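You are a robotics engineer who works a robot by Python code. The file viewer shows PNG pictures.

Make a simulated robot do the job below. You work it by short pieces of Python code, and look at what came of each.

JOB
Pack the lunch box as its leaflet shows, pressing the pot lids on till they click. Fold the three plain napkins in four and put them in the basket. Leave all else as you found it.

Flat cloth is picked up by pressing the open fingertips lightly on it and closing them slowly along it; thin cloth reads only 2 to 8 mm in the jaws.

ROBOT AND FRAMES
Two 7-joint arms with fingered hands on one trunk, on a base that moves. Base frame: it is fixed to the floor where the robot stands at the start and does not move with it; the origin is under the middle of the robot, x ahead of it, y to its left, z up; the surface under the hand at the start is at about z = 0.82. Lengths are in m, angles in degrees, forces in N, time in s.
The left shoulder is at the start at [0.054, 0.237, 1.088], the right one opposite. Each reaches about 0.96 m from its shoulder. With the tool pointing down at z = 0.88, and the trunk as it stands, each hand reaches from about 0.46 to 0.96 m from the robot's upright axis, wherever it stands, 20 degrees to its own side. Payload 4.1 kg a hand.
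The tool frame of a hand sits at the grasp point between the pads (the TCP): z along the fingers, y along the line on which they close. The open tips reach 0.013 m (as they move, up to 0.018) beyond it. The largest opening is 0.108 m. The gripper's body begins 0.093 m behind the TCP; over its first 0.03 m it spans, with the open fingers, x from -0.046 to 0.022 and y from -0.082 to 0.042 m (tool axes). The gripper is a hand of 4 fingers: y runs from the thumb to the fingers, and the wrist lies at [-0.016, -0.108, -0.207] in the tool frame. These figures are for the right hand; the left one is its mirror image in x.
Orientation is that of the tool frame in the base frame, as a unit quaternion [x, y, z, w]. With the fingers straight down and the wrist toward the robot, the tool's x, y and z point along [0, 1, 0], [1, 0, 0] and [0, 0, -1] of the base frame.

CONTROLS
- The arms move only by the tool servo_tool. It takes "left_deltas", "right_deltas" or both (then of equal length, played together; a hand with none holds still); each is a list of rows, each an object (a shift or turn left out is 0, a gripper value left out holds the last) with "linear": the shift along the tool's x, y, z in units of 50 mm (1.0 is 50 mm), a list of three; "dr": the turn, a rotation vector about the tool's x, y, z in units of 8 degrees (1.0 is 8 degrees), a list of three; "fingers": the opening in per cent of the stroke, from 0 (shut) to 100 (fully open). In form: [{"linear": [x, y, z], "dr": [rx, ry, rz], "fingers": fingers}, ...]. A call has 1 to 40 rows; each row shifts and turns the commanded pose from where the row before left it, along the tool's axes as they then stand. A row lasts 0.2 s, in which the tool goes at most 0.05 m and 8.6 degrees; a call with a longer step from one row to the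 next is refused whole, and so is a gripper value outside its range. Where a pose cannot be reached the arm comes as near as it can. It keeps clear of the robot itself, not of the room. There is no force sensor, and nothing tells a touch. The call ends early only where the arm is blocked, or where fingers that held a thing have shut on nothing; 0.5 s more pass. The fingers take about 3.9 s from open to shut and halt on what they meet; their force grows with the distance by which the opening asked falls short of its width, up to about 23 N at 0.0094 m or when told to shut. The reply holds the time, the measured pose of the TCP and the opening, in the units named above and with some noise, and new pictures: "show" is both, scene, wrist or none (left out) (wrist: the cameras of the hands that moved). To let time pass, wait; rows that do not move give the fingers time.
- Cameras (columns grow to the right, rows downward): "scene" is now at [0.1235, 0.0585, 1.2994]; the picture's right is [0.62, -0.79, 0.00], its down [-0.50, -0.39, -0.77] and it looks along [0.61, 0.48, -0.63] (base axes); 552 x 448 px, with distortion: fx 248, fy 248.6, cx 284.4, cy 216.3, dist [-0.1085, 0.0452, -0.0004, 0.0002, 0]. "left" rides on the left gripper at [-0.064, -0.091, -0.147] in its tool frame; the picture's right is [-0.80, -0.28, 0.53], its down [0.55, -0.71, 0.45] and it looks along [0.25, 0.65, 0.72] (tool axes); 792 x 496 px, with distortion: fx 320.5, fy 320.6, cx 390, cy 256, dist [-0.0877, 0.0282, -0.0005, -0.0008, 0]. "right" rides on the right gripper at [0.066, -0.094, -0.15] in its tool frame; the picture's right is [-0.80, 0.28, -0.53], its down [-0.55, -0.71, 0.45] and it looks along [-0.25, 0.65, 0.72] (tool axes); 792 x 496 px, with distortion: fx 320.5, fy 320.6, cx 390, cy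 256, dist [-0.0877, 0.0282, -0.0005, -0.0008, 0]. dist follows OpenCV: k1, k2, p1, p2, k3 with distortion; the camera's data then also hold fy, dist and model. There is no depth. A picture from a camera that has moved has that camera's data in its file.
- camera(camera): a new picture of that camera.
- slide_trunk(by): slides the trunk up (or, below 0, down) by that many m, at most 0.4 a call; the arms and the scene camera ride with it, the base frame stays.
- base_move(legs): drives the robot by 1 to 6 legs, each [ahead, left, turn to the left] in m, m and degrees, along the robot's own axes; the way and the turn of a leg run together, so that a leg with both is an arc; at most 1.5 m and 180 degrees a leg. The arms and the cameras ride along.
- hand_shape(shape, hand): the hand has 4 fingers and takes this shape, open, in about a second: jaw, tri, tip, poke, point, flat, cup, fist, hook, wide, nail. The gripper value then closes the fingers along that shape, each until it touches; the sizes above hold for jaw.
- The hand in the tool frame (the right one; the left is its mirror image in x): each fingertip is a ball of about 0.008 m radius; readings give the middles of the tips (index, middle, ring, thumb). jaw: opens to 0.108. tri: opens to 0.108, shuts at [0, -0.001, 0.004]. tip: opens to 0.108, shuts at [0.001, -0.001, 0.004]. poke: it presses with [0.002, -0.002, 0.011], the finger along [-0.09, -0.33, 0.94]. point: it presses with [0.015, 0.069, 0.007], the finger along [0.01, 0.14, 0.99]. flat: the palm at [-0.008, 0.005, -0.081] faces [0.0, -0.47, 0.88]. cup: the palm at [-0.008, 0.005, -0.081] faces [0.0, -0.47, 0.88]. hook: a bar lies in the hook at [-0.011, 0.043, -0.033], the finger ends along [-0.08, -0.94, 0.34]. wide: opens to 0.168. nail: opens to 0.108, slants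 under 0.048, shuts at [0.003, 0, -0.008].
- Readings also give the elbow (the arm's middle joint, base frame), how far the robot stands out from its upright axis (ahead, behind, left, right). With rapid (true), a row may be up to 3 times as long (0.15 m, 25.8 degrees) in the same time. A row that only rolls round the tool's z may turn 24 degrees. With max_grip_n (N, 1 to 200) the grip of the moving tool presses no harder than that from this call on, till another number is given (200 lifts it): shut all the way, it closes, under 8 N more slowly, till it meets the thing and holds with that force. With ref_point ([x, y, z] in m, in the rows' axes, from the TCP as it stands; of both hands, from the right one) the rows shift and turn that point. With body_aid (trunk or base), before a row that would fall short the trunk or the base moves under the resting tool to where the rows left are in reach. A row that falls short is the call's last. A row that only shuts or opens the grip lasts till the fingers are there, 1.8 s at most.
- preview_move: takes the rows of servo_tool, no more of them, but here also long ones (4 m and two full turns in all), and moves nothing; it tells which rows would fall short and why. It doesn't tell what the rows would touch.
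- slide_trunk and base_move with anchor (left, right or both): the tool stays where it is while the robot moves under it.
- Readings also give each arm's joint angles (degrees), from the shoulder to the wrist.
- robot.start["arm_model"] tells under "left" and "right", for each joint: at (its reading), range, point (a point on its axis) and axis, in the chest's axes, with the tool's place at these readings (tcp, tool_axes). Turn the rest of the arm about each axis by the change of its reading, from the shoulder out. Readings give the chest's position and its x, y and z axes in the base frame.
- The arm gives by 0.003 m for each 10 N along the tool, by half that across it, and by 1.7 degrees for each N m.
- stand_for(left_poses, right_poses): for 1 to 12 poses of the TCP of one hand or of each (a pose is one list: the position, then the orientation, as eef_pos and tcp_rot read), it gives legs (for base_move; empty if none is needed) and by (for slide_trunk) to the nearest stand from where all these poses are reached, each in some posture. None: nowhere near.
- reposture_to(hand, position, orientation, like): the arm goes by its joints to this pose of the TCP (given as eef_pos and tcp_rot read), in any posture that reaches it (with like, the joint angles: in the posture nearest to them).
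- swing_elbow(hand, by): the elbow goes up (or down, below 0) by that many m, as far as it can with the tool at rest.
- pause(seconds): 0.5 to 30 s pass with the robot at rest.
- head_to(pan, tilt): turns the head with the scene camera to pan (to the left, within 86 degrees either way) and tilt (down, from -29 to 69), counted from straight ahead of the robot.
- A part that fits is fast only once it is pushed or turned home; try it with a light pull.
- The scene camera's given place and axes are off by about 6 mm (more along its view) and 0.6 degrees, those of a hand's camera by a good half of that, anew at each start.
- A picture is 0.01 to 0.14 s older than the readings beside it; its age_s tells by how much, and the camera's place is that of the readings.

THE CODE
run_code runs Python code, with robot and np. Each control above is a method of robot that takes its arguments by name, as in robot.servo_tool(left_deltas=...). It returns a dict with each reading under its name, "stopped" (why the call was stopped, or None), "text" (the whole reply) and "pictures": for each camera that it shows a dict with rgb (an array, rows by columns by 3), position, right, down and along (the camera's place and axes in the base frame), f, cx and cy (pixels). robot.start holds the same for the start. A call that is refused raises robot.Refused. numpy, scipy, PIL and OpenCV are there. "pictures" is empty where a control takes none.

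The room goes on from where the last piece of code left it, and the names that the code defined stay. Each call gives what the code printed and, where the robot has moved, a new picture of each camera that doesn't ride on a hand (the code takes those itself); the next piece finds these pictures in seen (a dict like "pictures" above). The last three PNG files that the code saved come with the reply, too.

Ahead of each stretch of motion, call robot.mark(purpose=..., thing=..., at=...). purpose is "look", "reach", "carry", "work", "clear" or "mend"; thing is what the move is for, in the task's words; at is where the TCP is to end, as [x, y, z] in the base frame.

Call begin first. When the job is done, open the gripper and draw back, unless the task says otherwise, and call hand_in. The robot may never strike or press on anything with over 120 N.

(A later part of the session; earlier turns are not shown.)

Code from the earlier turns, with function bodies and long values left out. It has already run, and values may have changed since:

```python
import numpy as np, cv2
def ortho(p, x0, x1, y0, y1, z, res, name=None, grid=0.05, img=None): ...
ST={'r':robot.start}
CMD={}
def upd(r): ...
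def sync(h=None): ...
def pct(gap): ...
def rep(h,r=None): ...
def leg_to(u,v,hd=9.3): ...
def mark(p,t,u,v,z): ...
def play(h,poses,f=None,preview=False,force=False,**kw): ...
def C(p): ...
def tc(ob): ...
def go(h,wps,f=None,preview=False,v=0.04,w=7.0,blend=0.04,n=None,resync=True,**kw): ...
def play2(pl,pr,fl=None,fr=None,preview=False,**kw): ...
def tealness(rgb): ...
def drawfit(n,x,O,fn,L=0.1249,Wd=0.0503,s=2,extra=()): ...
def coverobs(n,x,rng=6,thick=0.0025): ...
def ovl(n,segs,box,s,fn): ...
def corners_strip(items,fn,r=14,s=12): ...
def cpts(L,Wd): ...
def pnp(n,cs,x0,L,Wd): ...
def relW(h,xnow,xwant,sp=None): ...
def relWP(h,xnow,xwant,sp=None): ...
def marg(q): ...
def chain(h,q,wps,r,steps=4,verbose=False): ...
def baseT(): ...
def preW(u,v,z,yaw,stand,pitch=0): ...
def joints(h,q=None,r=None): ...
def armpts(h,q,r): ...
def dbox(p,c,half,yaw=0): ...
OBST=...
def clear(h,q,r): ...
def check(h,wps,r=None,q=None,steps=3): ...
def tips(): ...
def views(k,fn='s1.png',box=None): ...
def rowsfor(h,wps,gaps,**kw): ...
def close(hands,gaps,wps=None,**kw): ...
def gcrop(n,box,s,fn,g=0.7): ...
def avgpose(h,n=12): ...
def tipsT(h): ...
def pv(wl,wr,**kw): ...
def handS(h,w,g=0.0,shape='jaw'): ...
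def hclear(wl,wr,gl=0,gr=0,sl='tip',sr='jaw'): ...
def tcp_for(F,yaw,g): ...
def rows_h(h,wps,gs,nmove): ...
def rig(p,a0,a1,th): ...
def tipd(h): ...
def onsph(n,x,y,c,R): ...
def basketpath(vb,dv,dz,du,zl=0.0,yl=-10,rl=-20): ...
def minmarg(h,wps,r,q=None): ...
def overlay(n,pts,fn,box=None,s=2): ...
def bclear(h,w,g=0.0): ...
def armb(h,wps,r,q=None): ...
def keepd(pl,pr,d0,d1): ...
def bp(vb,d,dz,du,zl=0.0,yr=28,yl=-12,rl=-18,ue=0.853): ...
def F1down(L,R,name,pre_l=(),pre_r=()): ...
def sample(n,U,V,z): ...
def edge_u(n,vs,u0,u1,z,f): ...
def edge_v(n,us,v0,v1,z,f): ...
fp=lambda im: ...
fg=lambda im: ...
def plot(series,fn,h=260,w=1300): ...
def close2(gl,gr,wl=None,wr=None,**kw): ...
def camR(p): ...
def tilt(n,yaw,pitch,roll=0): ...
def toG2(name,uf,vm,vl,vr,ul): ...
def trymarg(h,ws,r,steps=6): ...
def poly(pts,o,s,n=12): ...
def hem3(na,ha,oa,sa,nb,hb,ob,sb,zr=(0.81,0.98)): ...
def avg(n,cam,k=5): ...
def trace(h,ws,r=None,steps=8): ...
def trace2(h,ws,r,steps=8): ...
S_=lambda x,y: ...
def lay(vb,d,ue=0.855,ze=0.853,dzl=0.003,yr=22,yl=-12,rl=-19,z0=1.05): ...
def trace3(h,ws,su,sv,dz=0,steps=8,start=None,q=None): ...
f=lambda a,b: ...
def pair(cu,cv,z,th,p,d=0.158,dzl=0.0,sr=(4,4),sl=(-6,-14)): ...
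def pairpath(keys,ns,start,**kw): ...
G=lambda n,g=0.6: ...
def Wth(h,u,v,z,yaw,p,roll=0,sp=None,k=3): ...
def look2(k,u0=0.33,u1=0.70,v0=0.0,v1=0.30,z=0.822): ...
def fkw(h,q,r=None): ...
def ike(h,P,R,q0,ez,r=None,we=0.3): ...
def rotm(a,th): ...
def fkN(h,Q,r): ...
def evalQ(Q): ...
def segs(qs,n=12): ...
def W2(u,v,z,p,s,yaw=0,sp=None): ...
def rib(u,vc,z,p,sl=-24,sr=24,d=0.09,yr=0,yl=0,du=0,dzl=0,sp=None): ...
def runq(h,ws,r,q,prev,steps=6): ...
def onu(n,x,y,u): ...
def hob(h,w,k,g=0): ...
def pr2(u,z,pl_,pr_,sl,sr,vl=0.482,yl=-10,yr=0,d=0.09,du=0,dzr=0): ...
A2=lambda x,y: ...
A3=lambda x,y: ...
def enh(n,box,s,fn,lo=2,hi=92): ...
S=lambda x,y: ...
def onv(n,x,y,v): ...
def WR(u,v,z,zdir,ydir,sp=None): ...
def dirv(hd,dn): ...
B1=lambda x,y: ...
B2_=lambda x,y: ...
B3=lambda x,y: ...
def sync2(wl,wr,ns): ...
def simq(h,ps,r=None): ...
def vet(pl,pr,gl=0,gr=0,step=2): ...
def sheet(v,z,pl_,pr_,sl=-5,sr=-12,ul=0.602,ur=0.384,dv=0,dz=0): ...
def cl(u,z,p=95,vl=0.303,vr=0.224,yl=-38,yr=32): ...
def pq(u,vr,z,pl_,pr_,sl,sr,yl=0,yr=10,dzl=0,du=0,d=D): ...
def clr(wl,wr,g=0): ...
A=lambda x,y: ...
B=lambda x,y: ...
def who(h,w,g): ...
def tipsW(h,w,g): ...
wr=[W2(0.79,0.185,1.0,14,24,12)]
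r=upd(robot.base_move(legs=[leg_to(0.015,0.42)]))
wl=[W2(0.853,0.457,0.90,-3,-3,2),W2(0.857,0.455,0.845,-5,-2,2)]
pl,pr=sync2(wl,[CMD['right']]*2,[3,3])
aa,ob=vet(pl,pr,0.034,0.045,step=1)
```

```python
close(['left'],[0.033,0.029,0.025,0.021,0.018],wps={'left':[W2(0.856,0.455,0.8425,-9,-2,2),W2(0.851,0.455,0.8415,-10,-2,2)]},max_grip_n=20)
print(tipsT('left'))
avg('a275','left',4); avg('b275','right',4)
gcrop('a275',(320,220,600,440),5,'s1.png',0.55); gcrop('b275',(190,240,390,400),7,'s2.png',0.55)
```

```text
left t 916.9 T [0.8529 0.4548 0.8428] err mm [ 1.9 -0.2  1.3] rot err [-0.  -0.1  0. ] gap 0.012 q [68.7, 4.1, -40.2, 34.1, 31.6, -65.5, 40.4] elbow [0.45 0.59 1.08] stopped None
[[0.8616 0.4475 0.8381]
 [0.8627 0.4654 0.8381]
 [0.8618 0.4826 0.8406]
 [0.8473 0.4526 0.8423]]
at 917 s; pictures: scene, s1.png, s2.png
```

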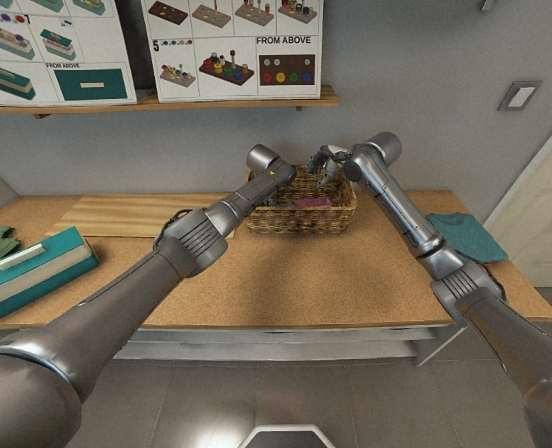

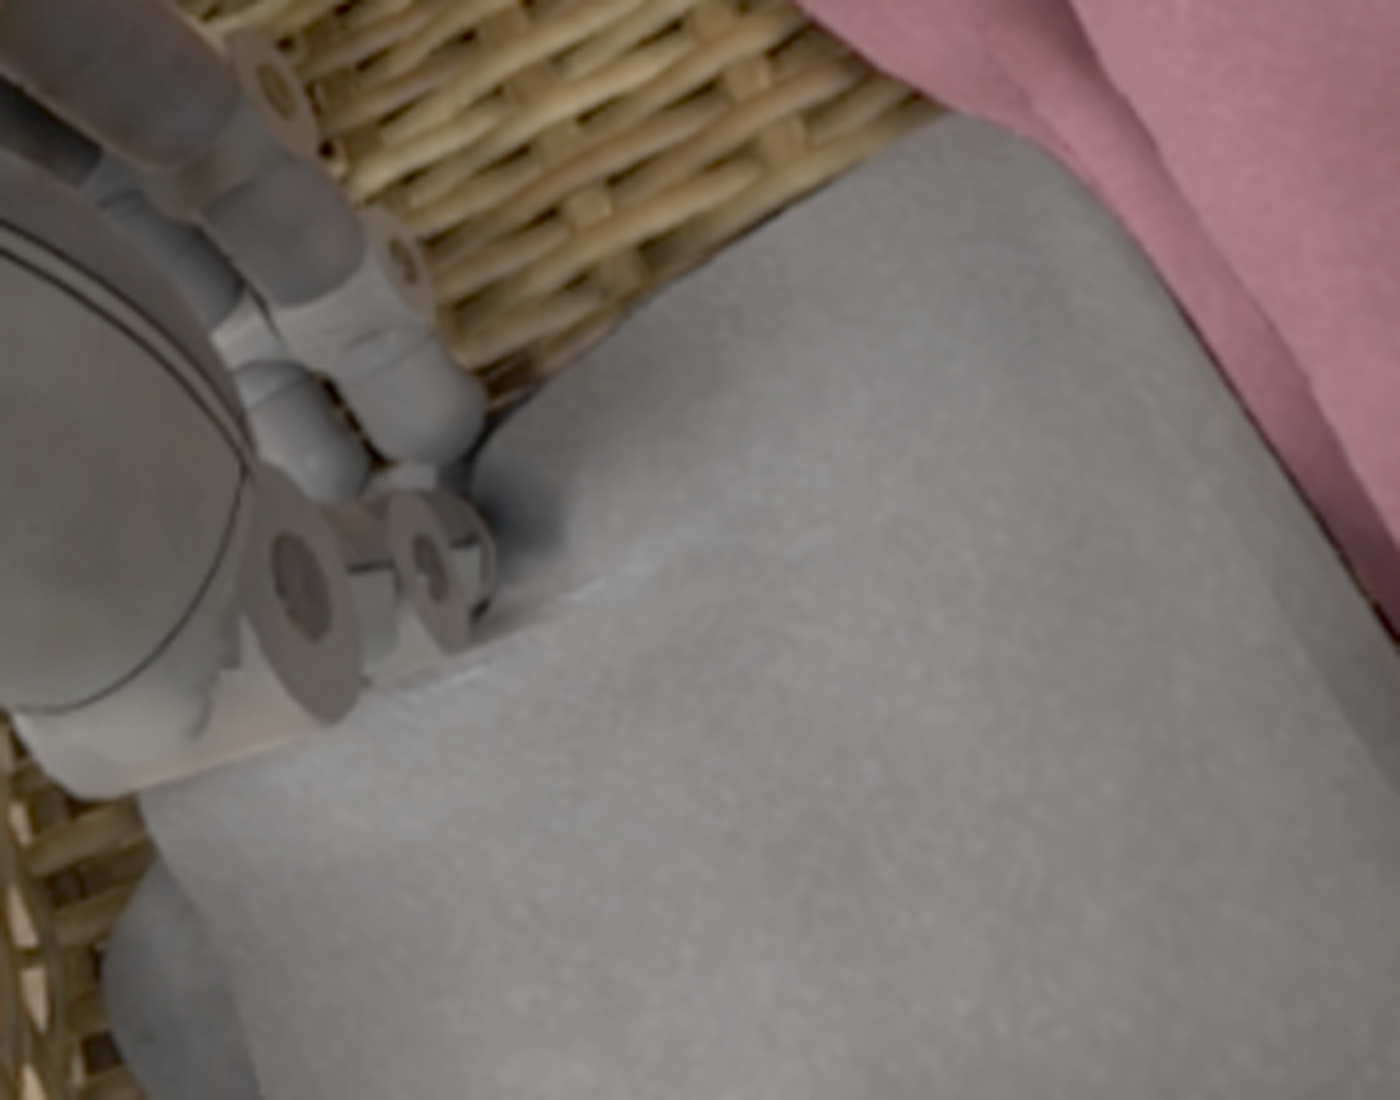

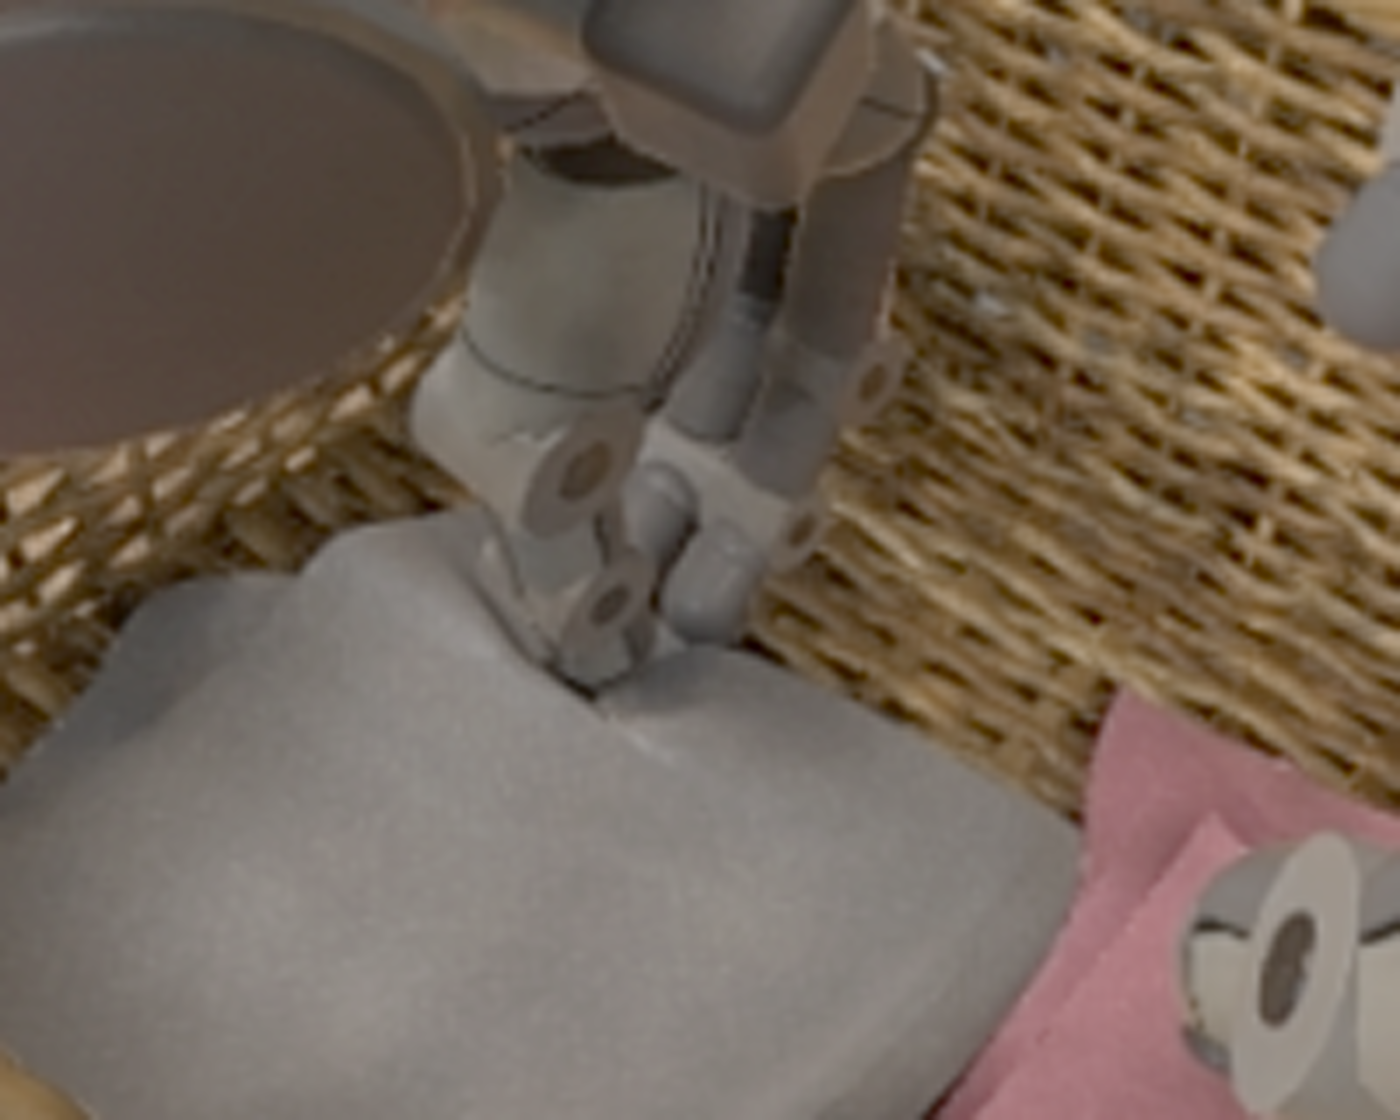

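```python
close(['left'],[0.02,0.025,0.03,0.035,0.038,0.038],wps={'left':[W2(0.85,0.455,0.848,-16,-2,2),W2(0.84,0.455,0.851,-16,-2,2)]})
print(tipsT('left'))
avg('a276','left',4); avg('b276','right',4)
gcrop('a276',(320,220,600,440),5,'s1.png',0.55); gcrop('b276',(190,240,390,400),7,'s2.png',0.55)
```

```text
left t 920.5 T [0.84   0.456  0.8501] err mm [ 0.   1.  -0.9] rot err [-0.1 -0.  -0.2] gap 0.0362 q [83.6, 13.1, -93.9, 38.5, 86.3, -55.1, 50.0] elbow [0.48 0.61 1.16] stopped None
[[0.8647 0.4466 0.8381]
 [0.8631 0.4673 0.8382]
 [0.8645 0.4836 0.8412]
 [0.8136 0.4565 0.8541]]
at 921 s; pictures: scene, s1.png, s2.png
```

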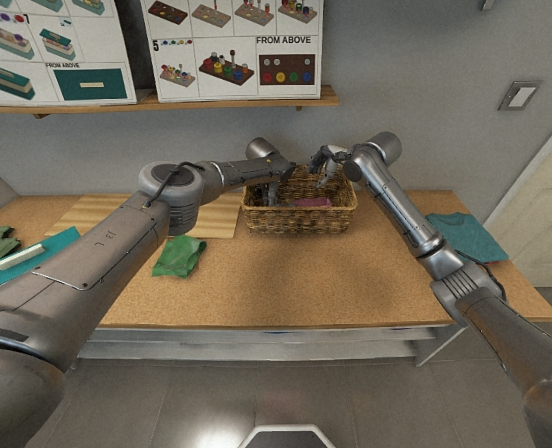

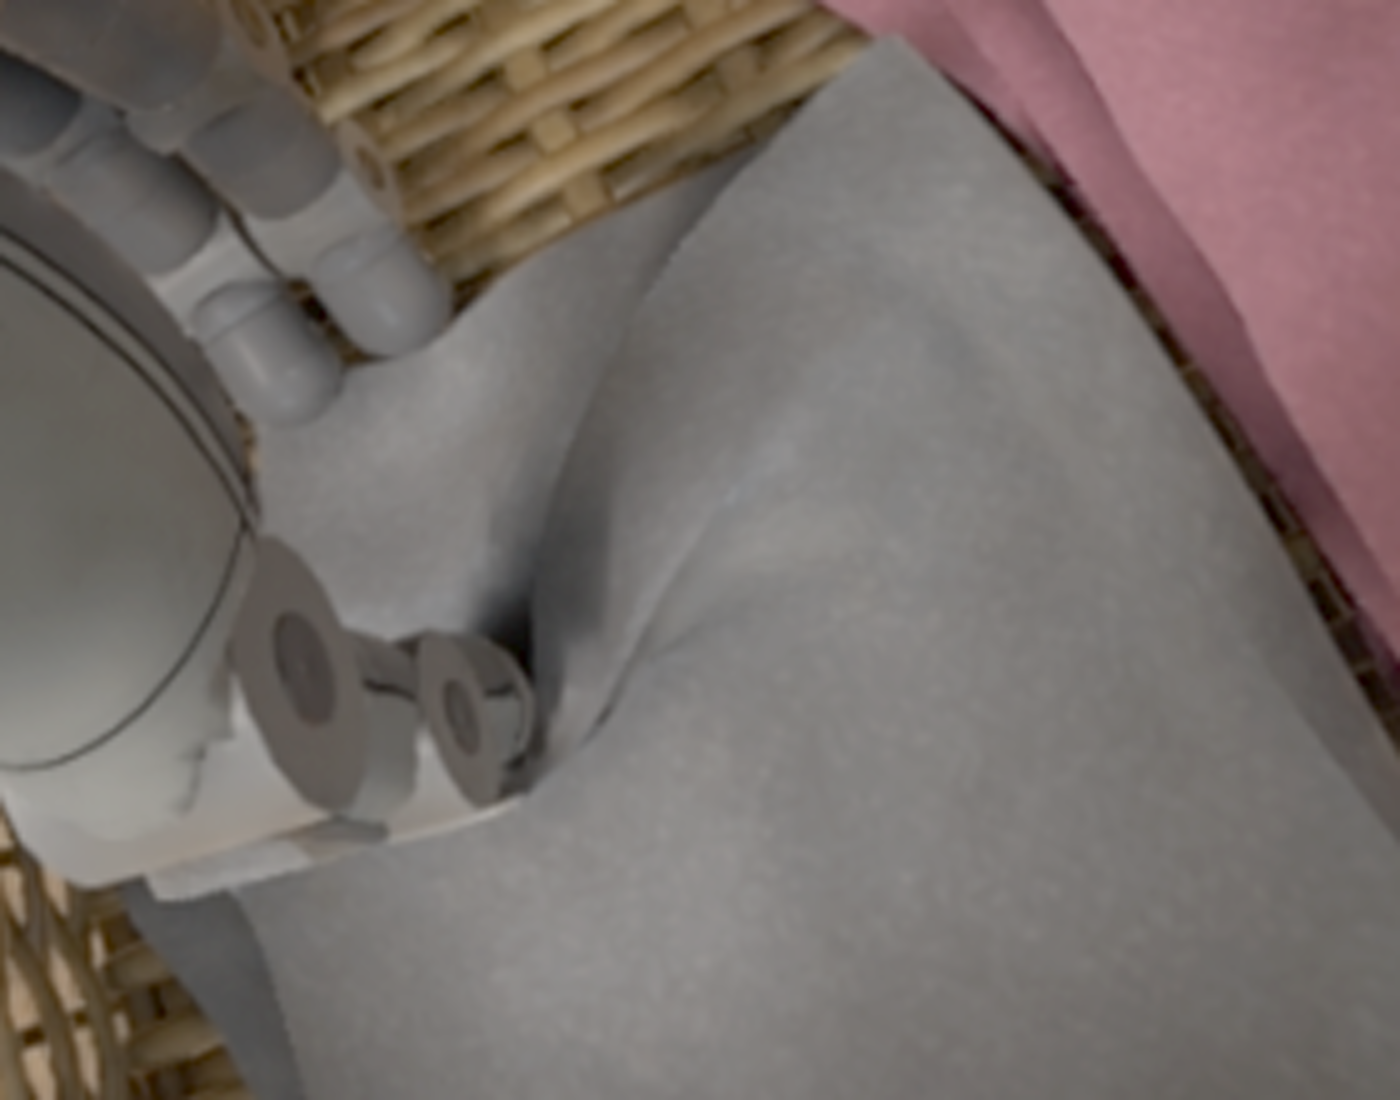

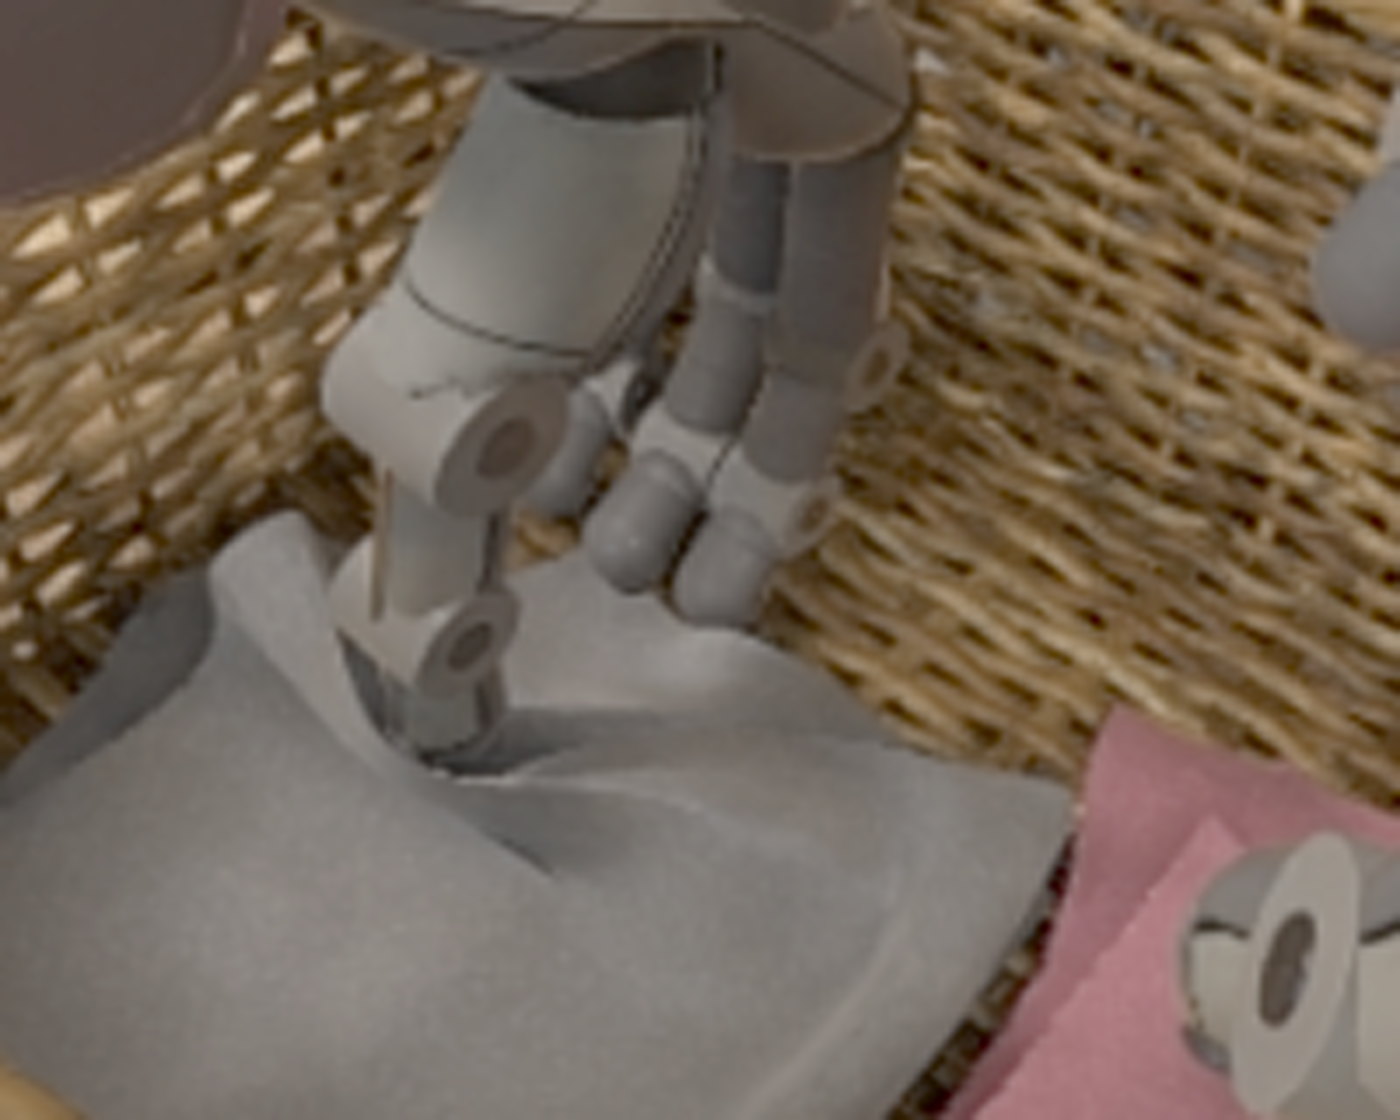

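```python
mark('mend','grey napkin: top leaf',0.845,0.455,0.895)
go('left',[W2(0.85,0.455,0.866,-12,-2,2),W2(0.845,0.455,0.895,-8,-2,2)],f=pct(0.038),n=4,resync=False)
avg('a277','left',4); avg('b277','right',4)
gcrop('a277',(320,230,640,496),4.4,'s1.png',0.55); gcrop('b277',(160,270,390,460),6,'s2.png',0.55)
ortho(C('a277'),0.72,0.92,0.33,0.54,0.838,0.0003,'s3.png',0.05,img=G('a277'));
```

```text
left t 922.2 T [0.8431 0.4562 0.8948] err mm [-1.9  1.2 -0.2] rot err [ 0.1  0.3 -0.1] gap 0.0362 q [87.8, 22.8, -99.0, 59.0, 75.6, -51.1, 67.9] elbow [0.49 0.67 1.21] stopped None
at 922 s; pictures: scene, s1.png, s2.png, s3.png
```

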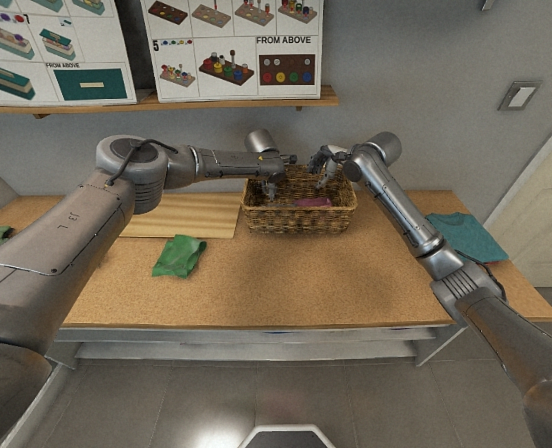

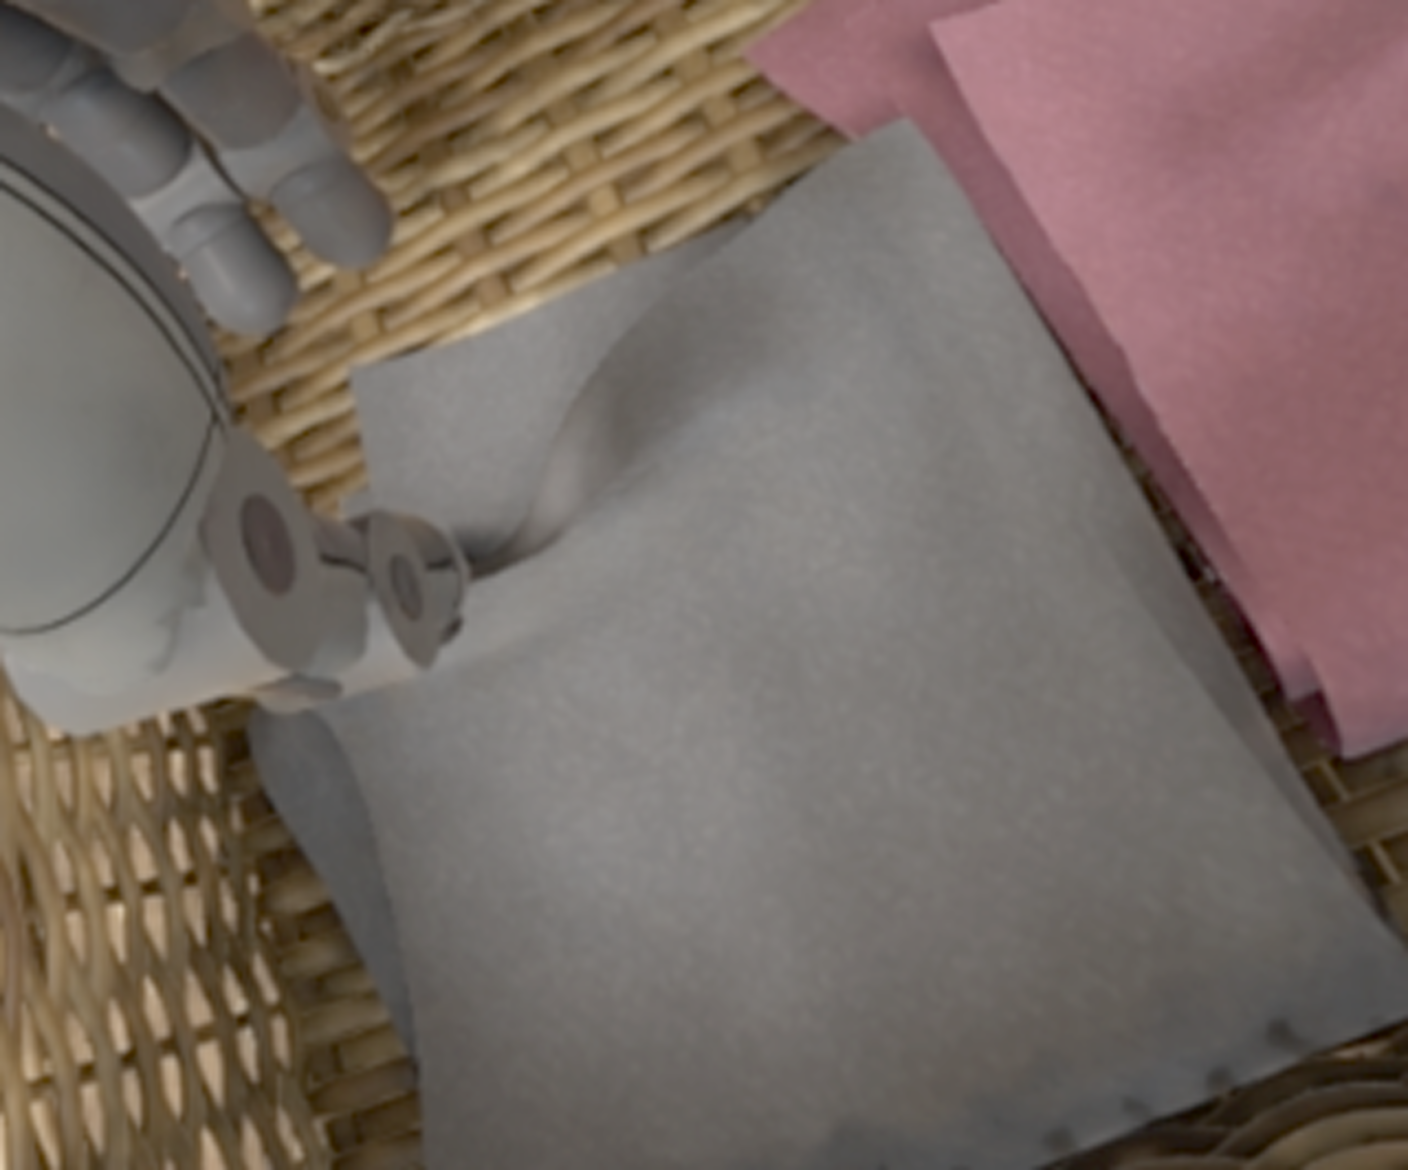

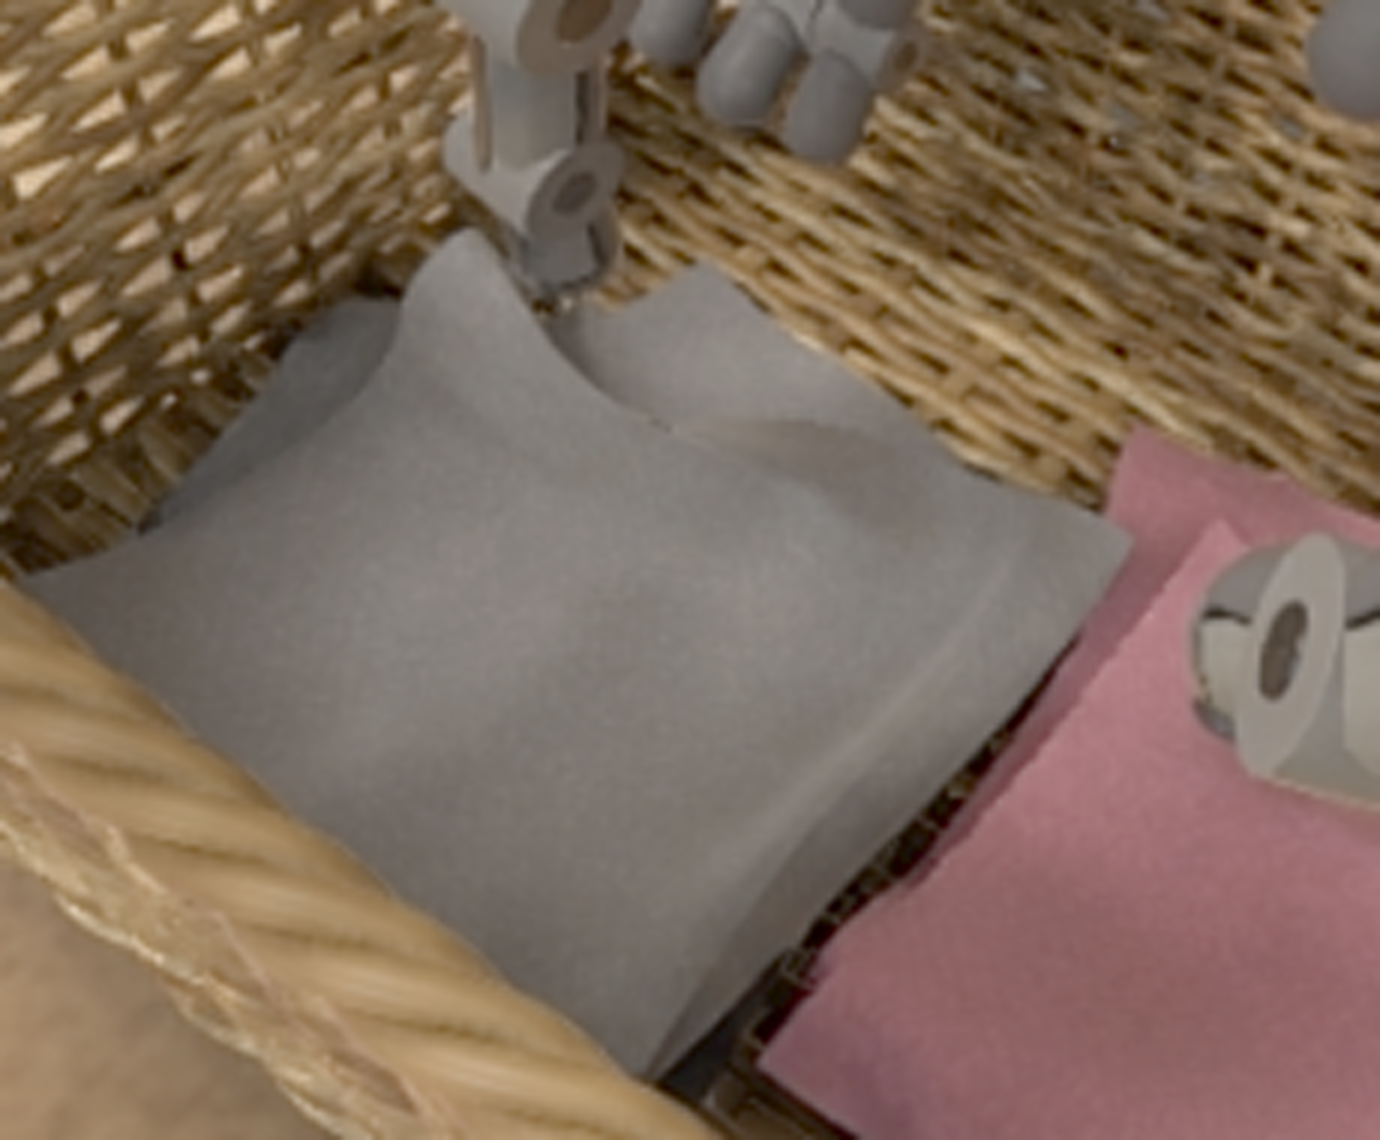

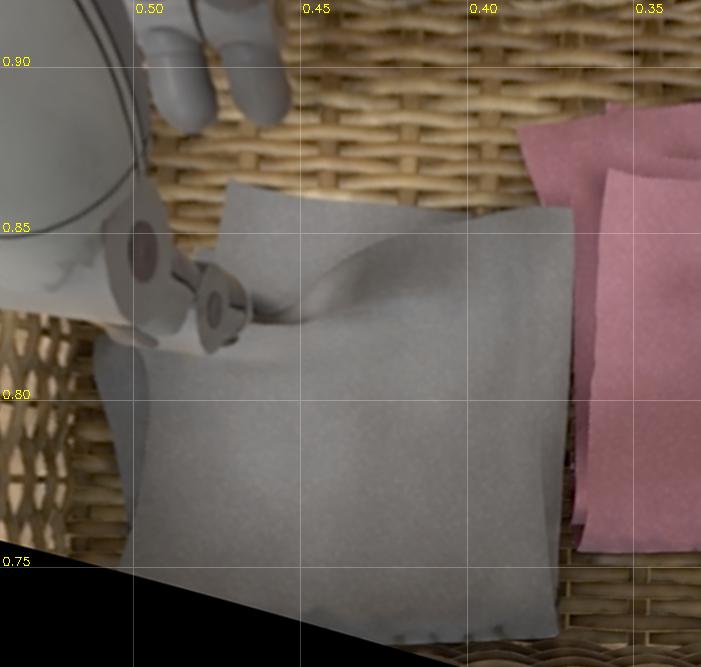

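```python
A=lambda x,y:('a277',320+x/4.4,230+y/4.4); B=lambda x,y:('b277',160+x/6,270+y/6)
for n,a,b in [('fold end',(905,118),(1132,540)),('second corner',(352,372),(702,262)),('pink3',(745,52),(1137,426)),('pink top',(930,22),(1224,520)),('cross',(760,212),(965,470))]:
    print(n,end=' '); tc([A(*a),B(*b)])
avg('s277','scene',6); enh('s277',(270,185,335,215),20,'s1.png')
```

```text
fold end [0.8561 0.3691 0.8405] [array([-0.,  0.]), array([ 0., -0.])]
second corner [0.8676 0.4743 0.8303] [array([-0.4,  1. ]), array([ 0.7, -0. ])]
pink3 [0.8847 0.3842 0.831 ] [array([ 0. , -0.1]), array([-0.1,  0. ])]
pink top [0.8678 0.3576 0.8422] [array([ 0. , -0.5]), array([-0.3,  0.2])]
cross [0.8491 0.3974 0.8474] [array([-0.6,  4.1]), array([ 2.6, -1. ])]
at 922 s; pictures: s1.png
```

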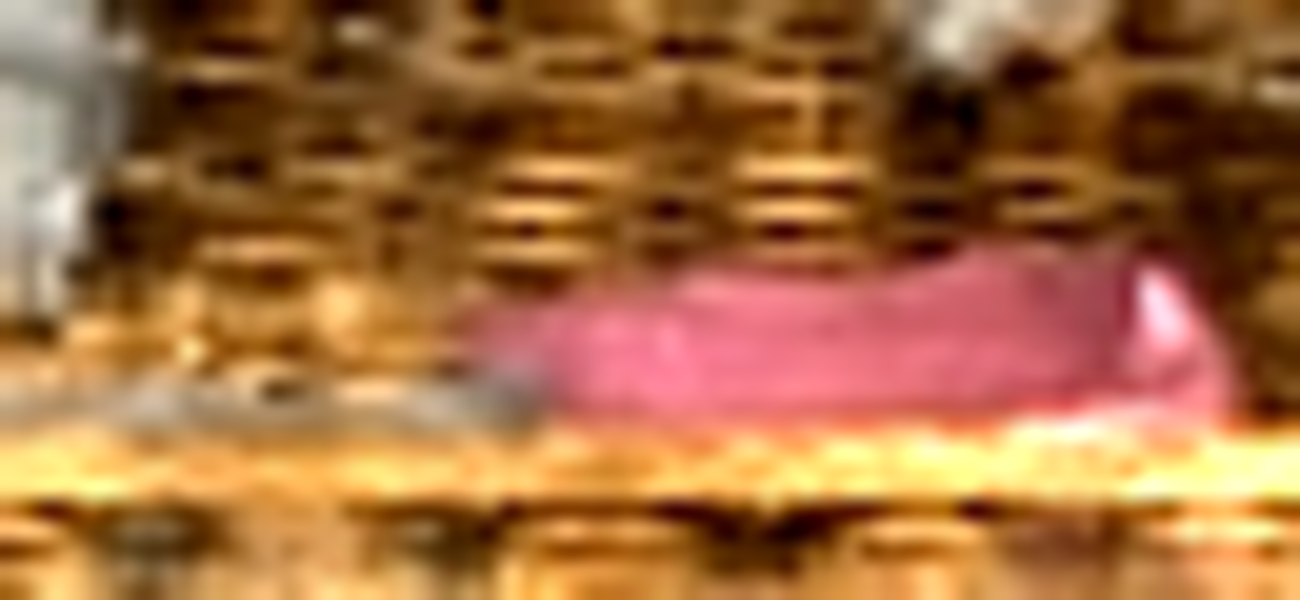

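```python
sync()
G1=0.048
wl=[W2(0.83,0.47,0.985,0,-10,-4),W2(0.815,0.56,1.005,8,-24,-12),W2(0.815,0.58,1.0,8,-26,-15),W2(0.815,0.58,1.0,8,-26,-15)]
wr=[W2(0.79,0.33,1.0,13,22,11),W2(0.815,0.365,0.97,6,5,0),W2(0.836,0.395,0.895,-1,-12,-7),W2(0.8365,0.397,0.850,-1.5,-13,-8)]
pl,pr=sync2(wl,wr,[3,4,4,3]); aa,ob=vet(pl,pr,0.04,G1,step=1)
print(tipsW('right',wr[-1],G1).round(3),who('right',wr[-1],G1),who('right',W2(0.814,0.397,0.8445,-1.5,-13,-8),0))
play2(pl,pr,preview=True);
```

```text
marg 49 25 err 0.0 0.0 arm-arm 0.048 {'table': 0.017, 'shelf': -0.0, 'bracket': 0.09, 'basket': 0.019} d 0.146 0.238 qL [ 83.  56. -90.  87.  89. -21.  43.] qR [ 67.   2. -51.  40.  17. -74.  54.]
[[0.869 0.4   0.843]
 [0.867 0.382 0.848]
 [0.865 0.366 0.855]
 [0.803 0.398 0.849]] (0.019, 14, [0.93, 0.41, 0.87], 0.834) (0.019, 0, [0.71, 0.51, 0.94], 0.829)
['every row is in reach', 'left fingertips at the last pose, as now bent (base frame): [[0.737, 0.691, 1.003], [0.739, 0.708, 0.995], [0.742, 0.725, 0.992], [0.685, 0.707, 0.992]]']
at 922 s; pictures: scene
```

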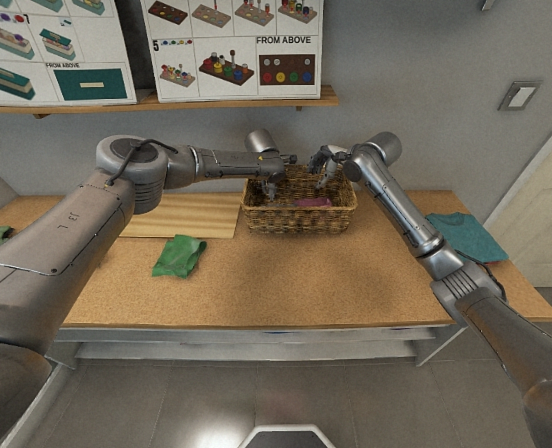

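```python
wl=[W2(0.815,0.462,0.975,8,-8,-4),W2(0.79,0.54,0.995,20,-20,-12),W2(0.79,0.575,0.99,20,-24,-18),W2(0.79,0.575,0.99,20,-24,-18)]
pl,pr=sync2(wl,wr,[3,4,4,3]); aa,ob=vet(pl,pr,0.04,G1,step=1)
QL,_=simq('left',pl)
print([round(float(min(dbox(p,*OBST['shelf'])-r_ for p,r_ in armpts('left',q,ST['r']))),3) for q in QL]); print([who('left',w,0.04)[0] for w in pl])
```

```text
marg 46 25 err 0.0 0.0 arm-arm 0.039 {'table': 0.017, 'shelf': 0.016, 'bracket': 0.09, 'basket': 0.019} d 0.137 0.231 qL [ 74.  61. -92.  93.  32.  -7.  87.] qR [ 67.   2. -51.  40.  17. -74.  54.]
[0.016, 0.032, 0.059, 0.074, 0.087, 0.097, 0.104, 0.1, 0.096, 0.092, 0.087, 0.087, 0.087, 0.087]
[0.032, 0.041, 0.048, 0.044, 0.034, 0.027, 0.022, 0.022, 0.026, 0.03, 0.032, 0.032, 0.032, 0.032]
at 922 s; pictures: none, as the robot has not moved
```

```python
print(round(float(min(dbox(p,*OBST['shelf'])-r_ for p,r_ in armpts('left',np.array(ST['r']['left_joint angles']),ST['r']))),3))
wl=[W2(0.828,0.457,0.912,2,-3,0),W2(0.808,0.47,0.975,12,-9,-4),W2(0.79,0.54,0.995,20,-20,-12),W2(0.79,0.575,0.99,20,-24,-18),W2(0.79,0.575,0.99,20,-24,-18)]
wr2=[W2(0.787,0.328,1.0,14,23,12)]+wr
pl,pr=sync2(wl,wr2,[2,2,4,4,3]); aa,ob=vet(pl,pr,0.04,G1,step=1)
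assert aa>0.025 and min(ob.values())>0.015
mark('mend','grey napkin: fold corner',0.8365,0.397,0.85)
play2(pl,pr,pct(0.045),pct(G1))
print(tipsT('right'))
views(278,'v278.png'); avg('a278','left',4); avg('b278','right',4)
gcrop('b278',(170,220,490,460),4.4,'s2.png',0.55)
```

```text
0.024
marg 46 25 err 0.0 0.0 arm-arm 0.039 {'table': 0.017, 'shelf': 0.035, 'bracket': 0.09, 'basket': 0.019} d 0.143 0.231 qL [ 75.  61. -93.  92.  29.  -6.  90.] qR [ 67.   2. -51.  40.  17. -74.  54.]
left t 926.5 T [0.7915 0.5735 0.989 ] err mm [ 1.5 -1.5 -1. ] rot err [-0.2 -0.6  0. ] gap 0.0429 q [73.9, 60.3, -91.9, 91.7, 24.7, -6.5, 93.6] elbow [0.39 0.91 1.21] stopped None
right t 926.5 T [0.8369 0.3978 0.85  ] err mm [0.4 0.8 0. ] rot err [-0.2 -0.1  0. ] gap 0.0456 q [66.1, 2.0, -49.4, 41.2, 15.2, -74.7, 53.6] elbow [0.44 0.27 1.06] stopped None
[[0.8692 0.4015 0.8437]
 [0.8666 0.3826 0.8472]
 [0.8654 0.3661 0.855 ]
 [0.8047 0.3987 0.8481]]
at 927 s; pictures: scene, v278.png, s2.png
```

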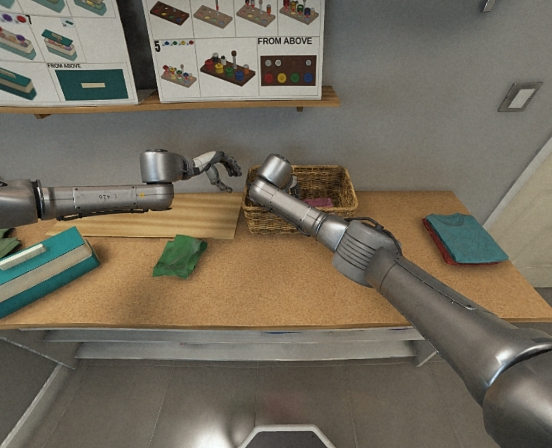

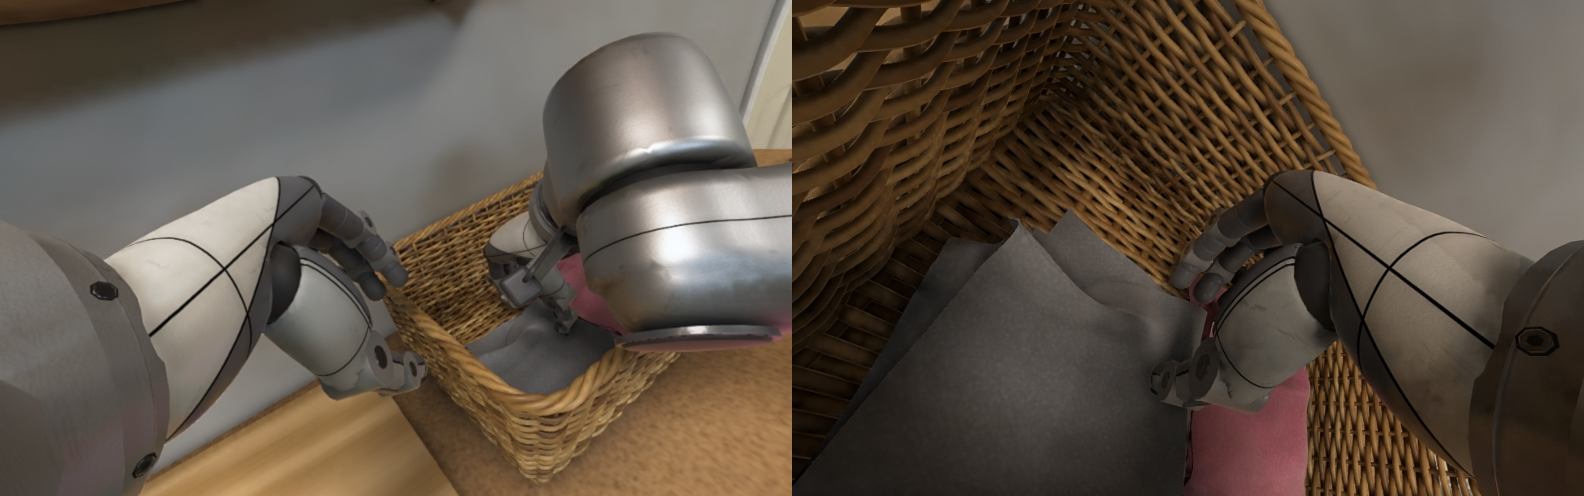

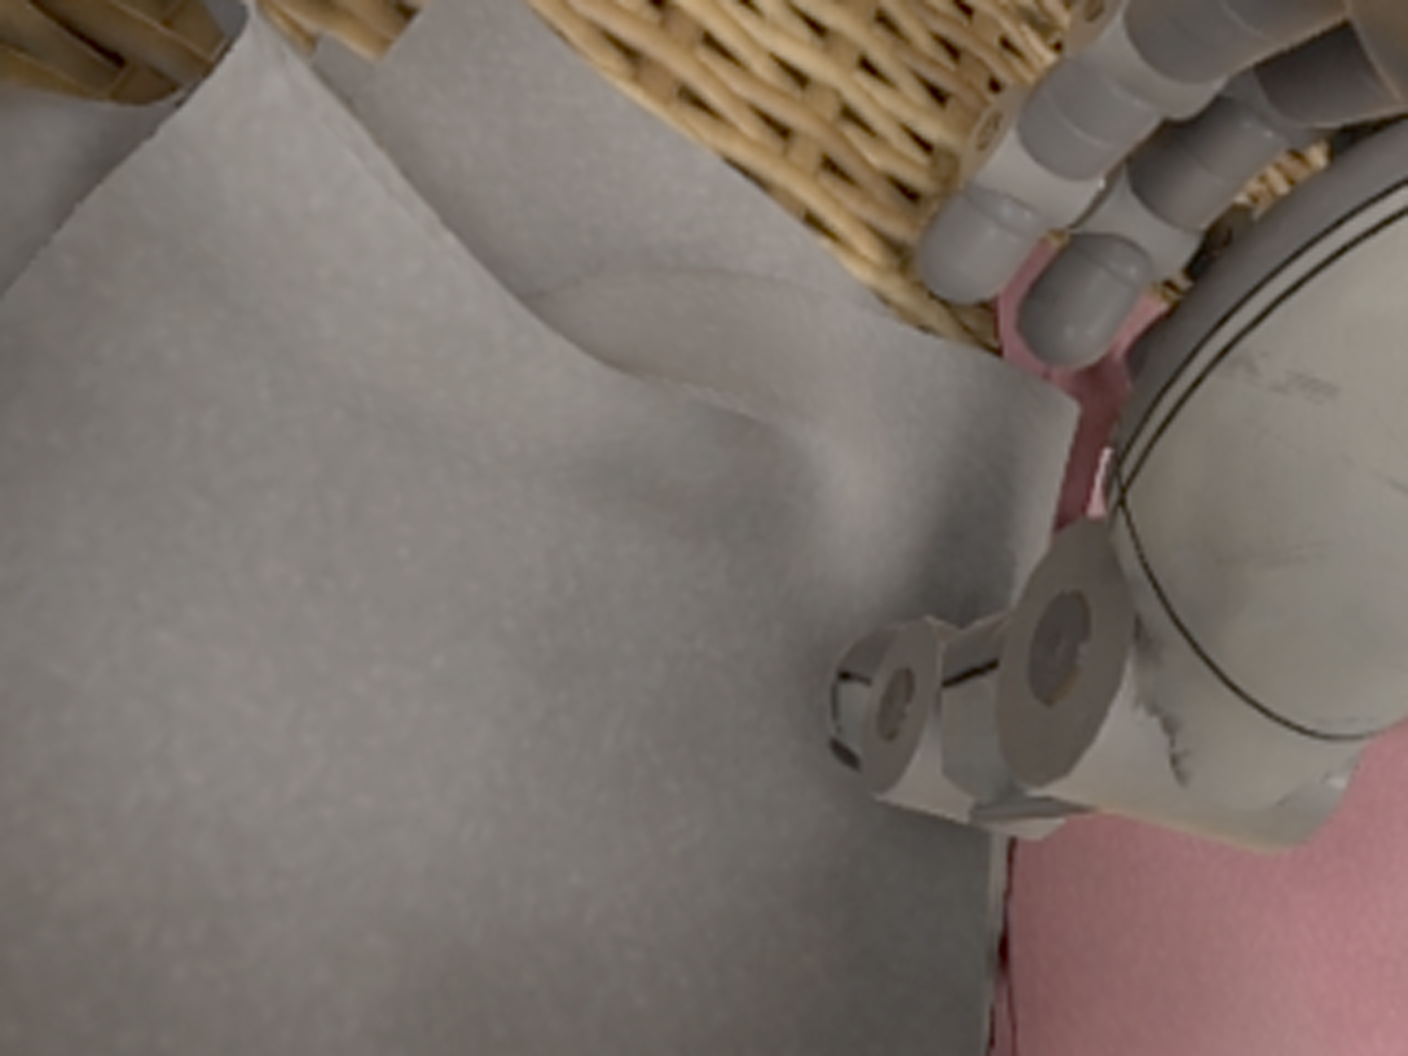

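```python
go('right',[W2(0.8365,0.396,0.8432,-1,-12,-8)],f=pct(G1),n=2,resync=False); print(tipsT('right'))
close(['right'],[0.044,0.04,0.036,0.032,0.028],wps={'right':[W2(0.828,0.397,0.8432,-1,-12,-8)]})
print(tipsT('right'))
avg('a279','left',4); avg('b279','right',4)
gcrop('b279',(170,200,490,460),4.4,'s2.png',0.55)
```

```text
right t 927.4 T [0.836  0.3979 0.844 ] err mm [-0.5  1.9  0.8] rot err [ 0.2 -0.2  0. ] gap 0.0456 q [64.8, 2.5, -49.2, 42.8, 14.4, -73.9, 54.6] elbow [0.44 0.26 1.05] stopped None
[[0.8684 0.4018 0.8383]
 [0.8657 0.3828 0.8412]
 [0.8644 0.3661 0.8487]
 [0.8039 0.3989 0.8417]]
right t 928.8 T [0.8282 0.3979 0.844 ] err mm [0.2 0.9 0.8] rot err [ 0.  -0.1 -0. ] gap 0.0192 q [63.3, 3.3, -48.8, 46.5, 13.4, -76.1, 55.0] elbow [0.44 0.25 1.05] stopped None
[[0.845  0.4025 0.8388]
 [0.8446 0.3857 0.8423]
 [0.8396 0.3693 0.8488]
 [0.817  0.3991 0.8417]]
at 929 s; pictures: scene, s2.png
```

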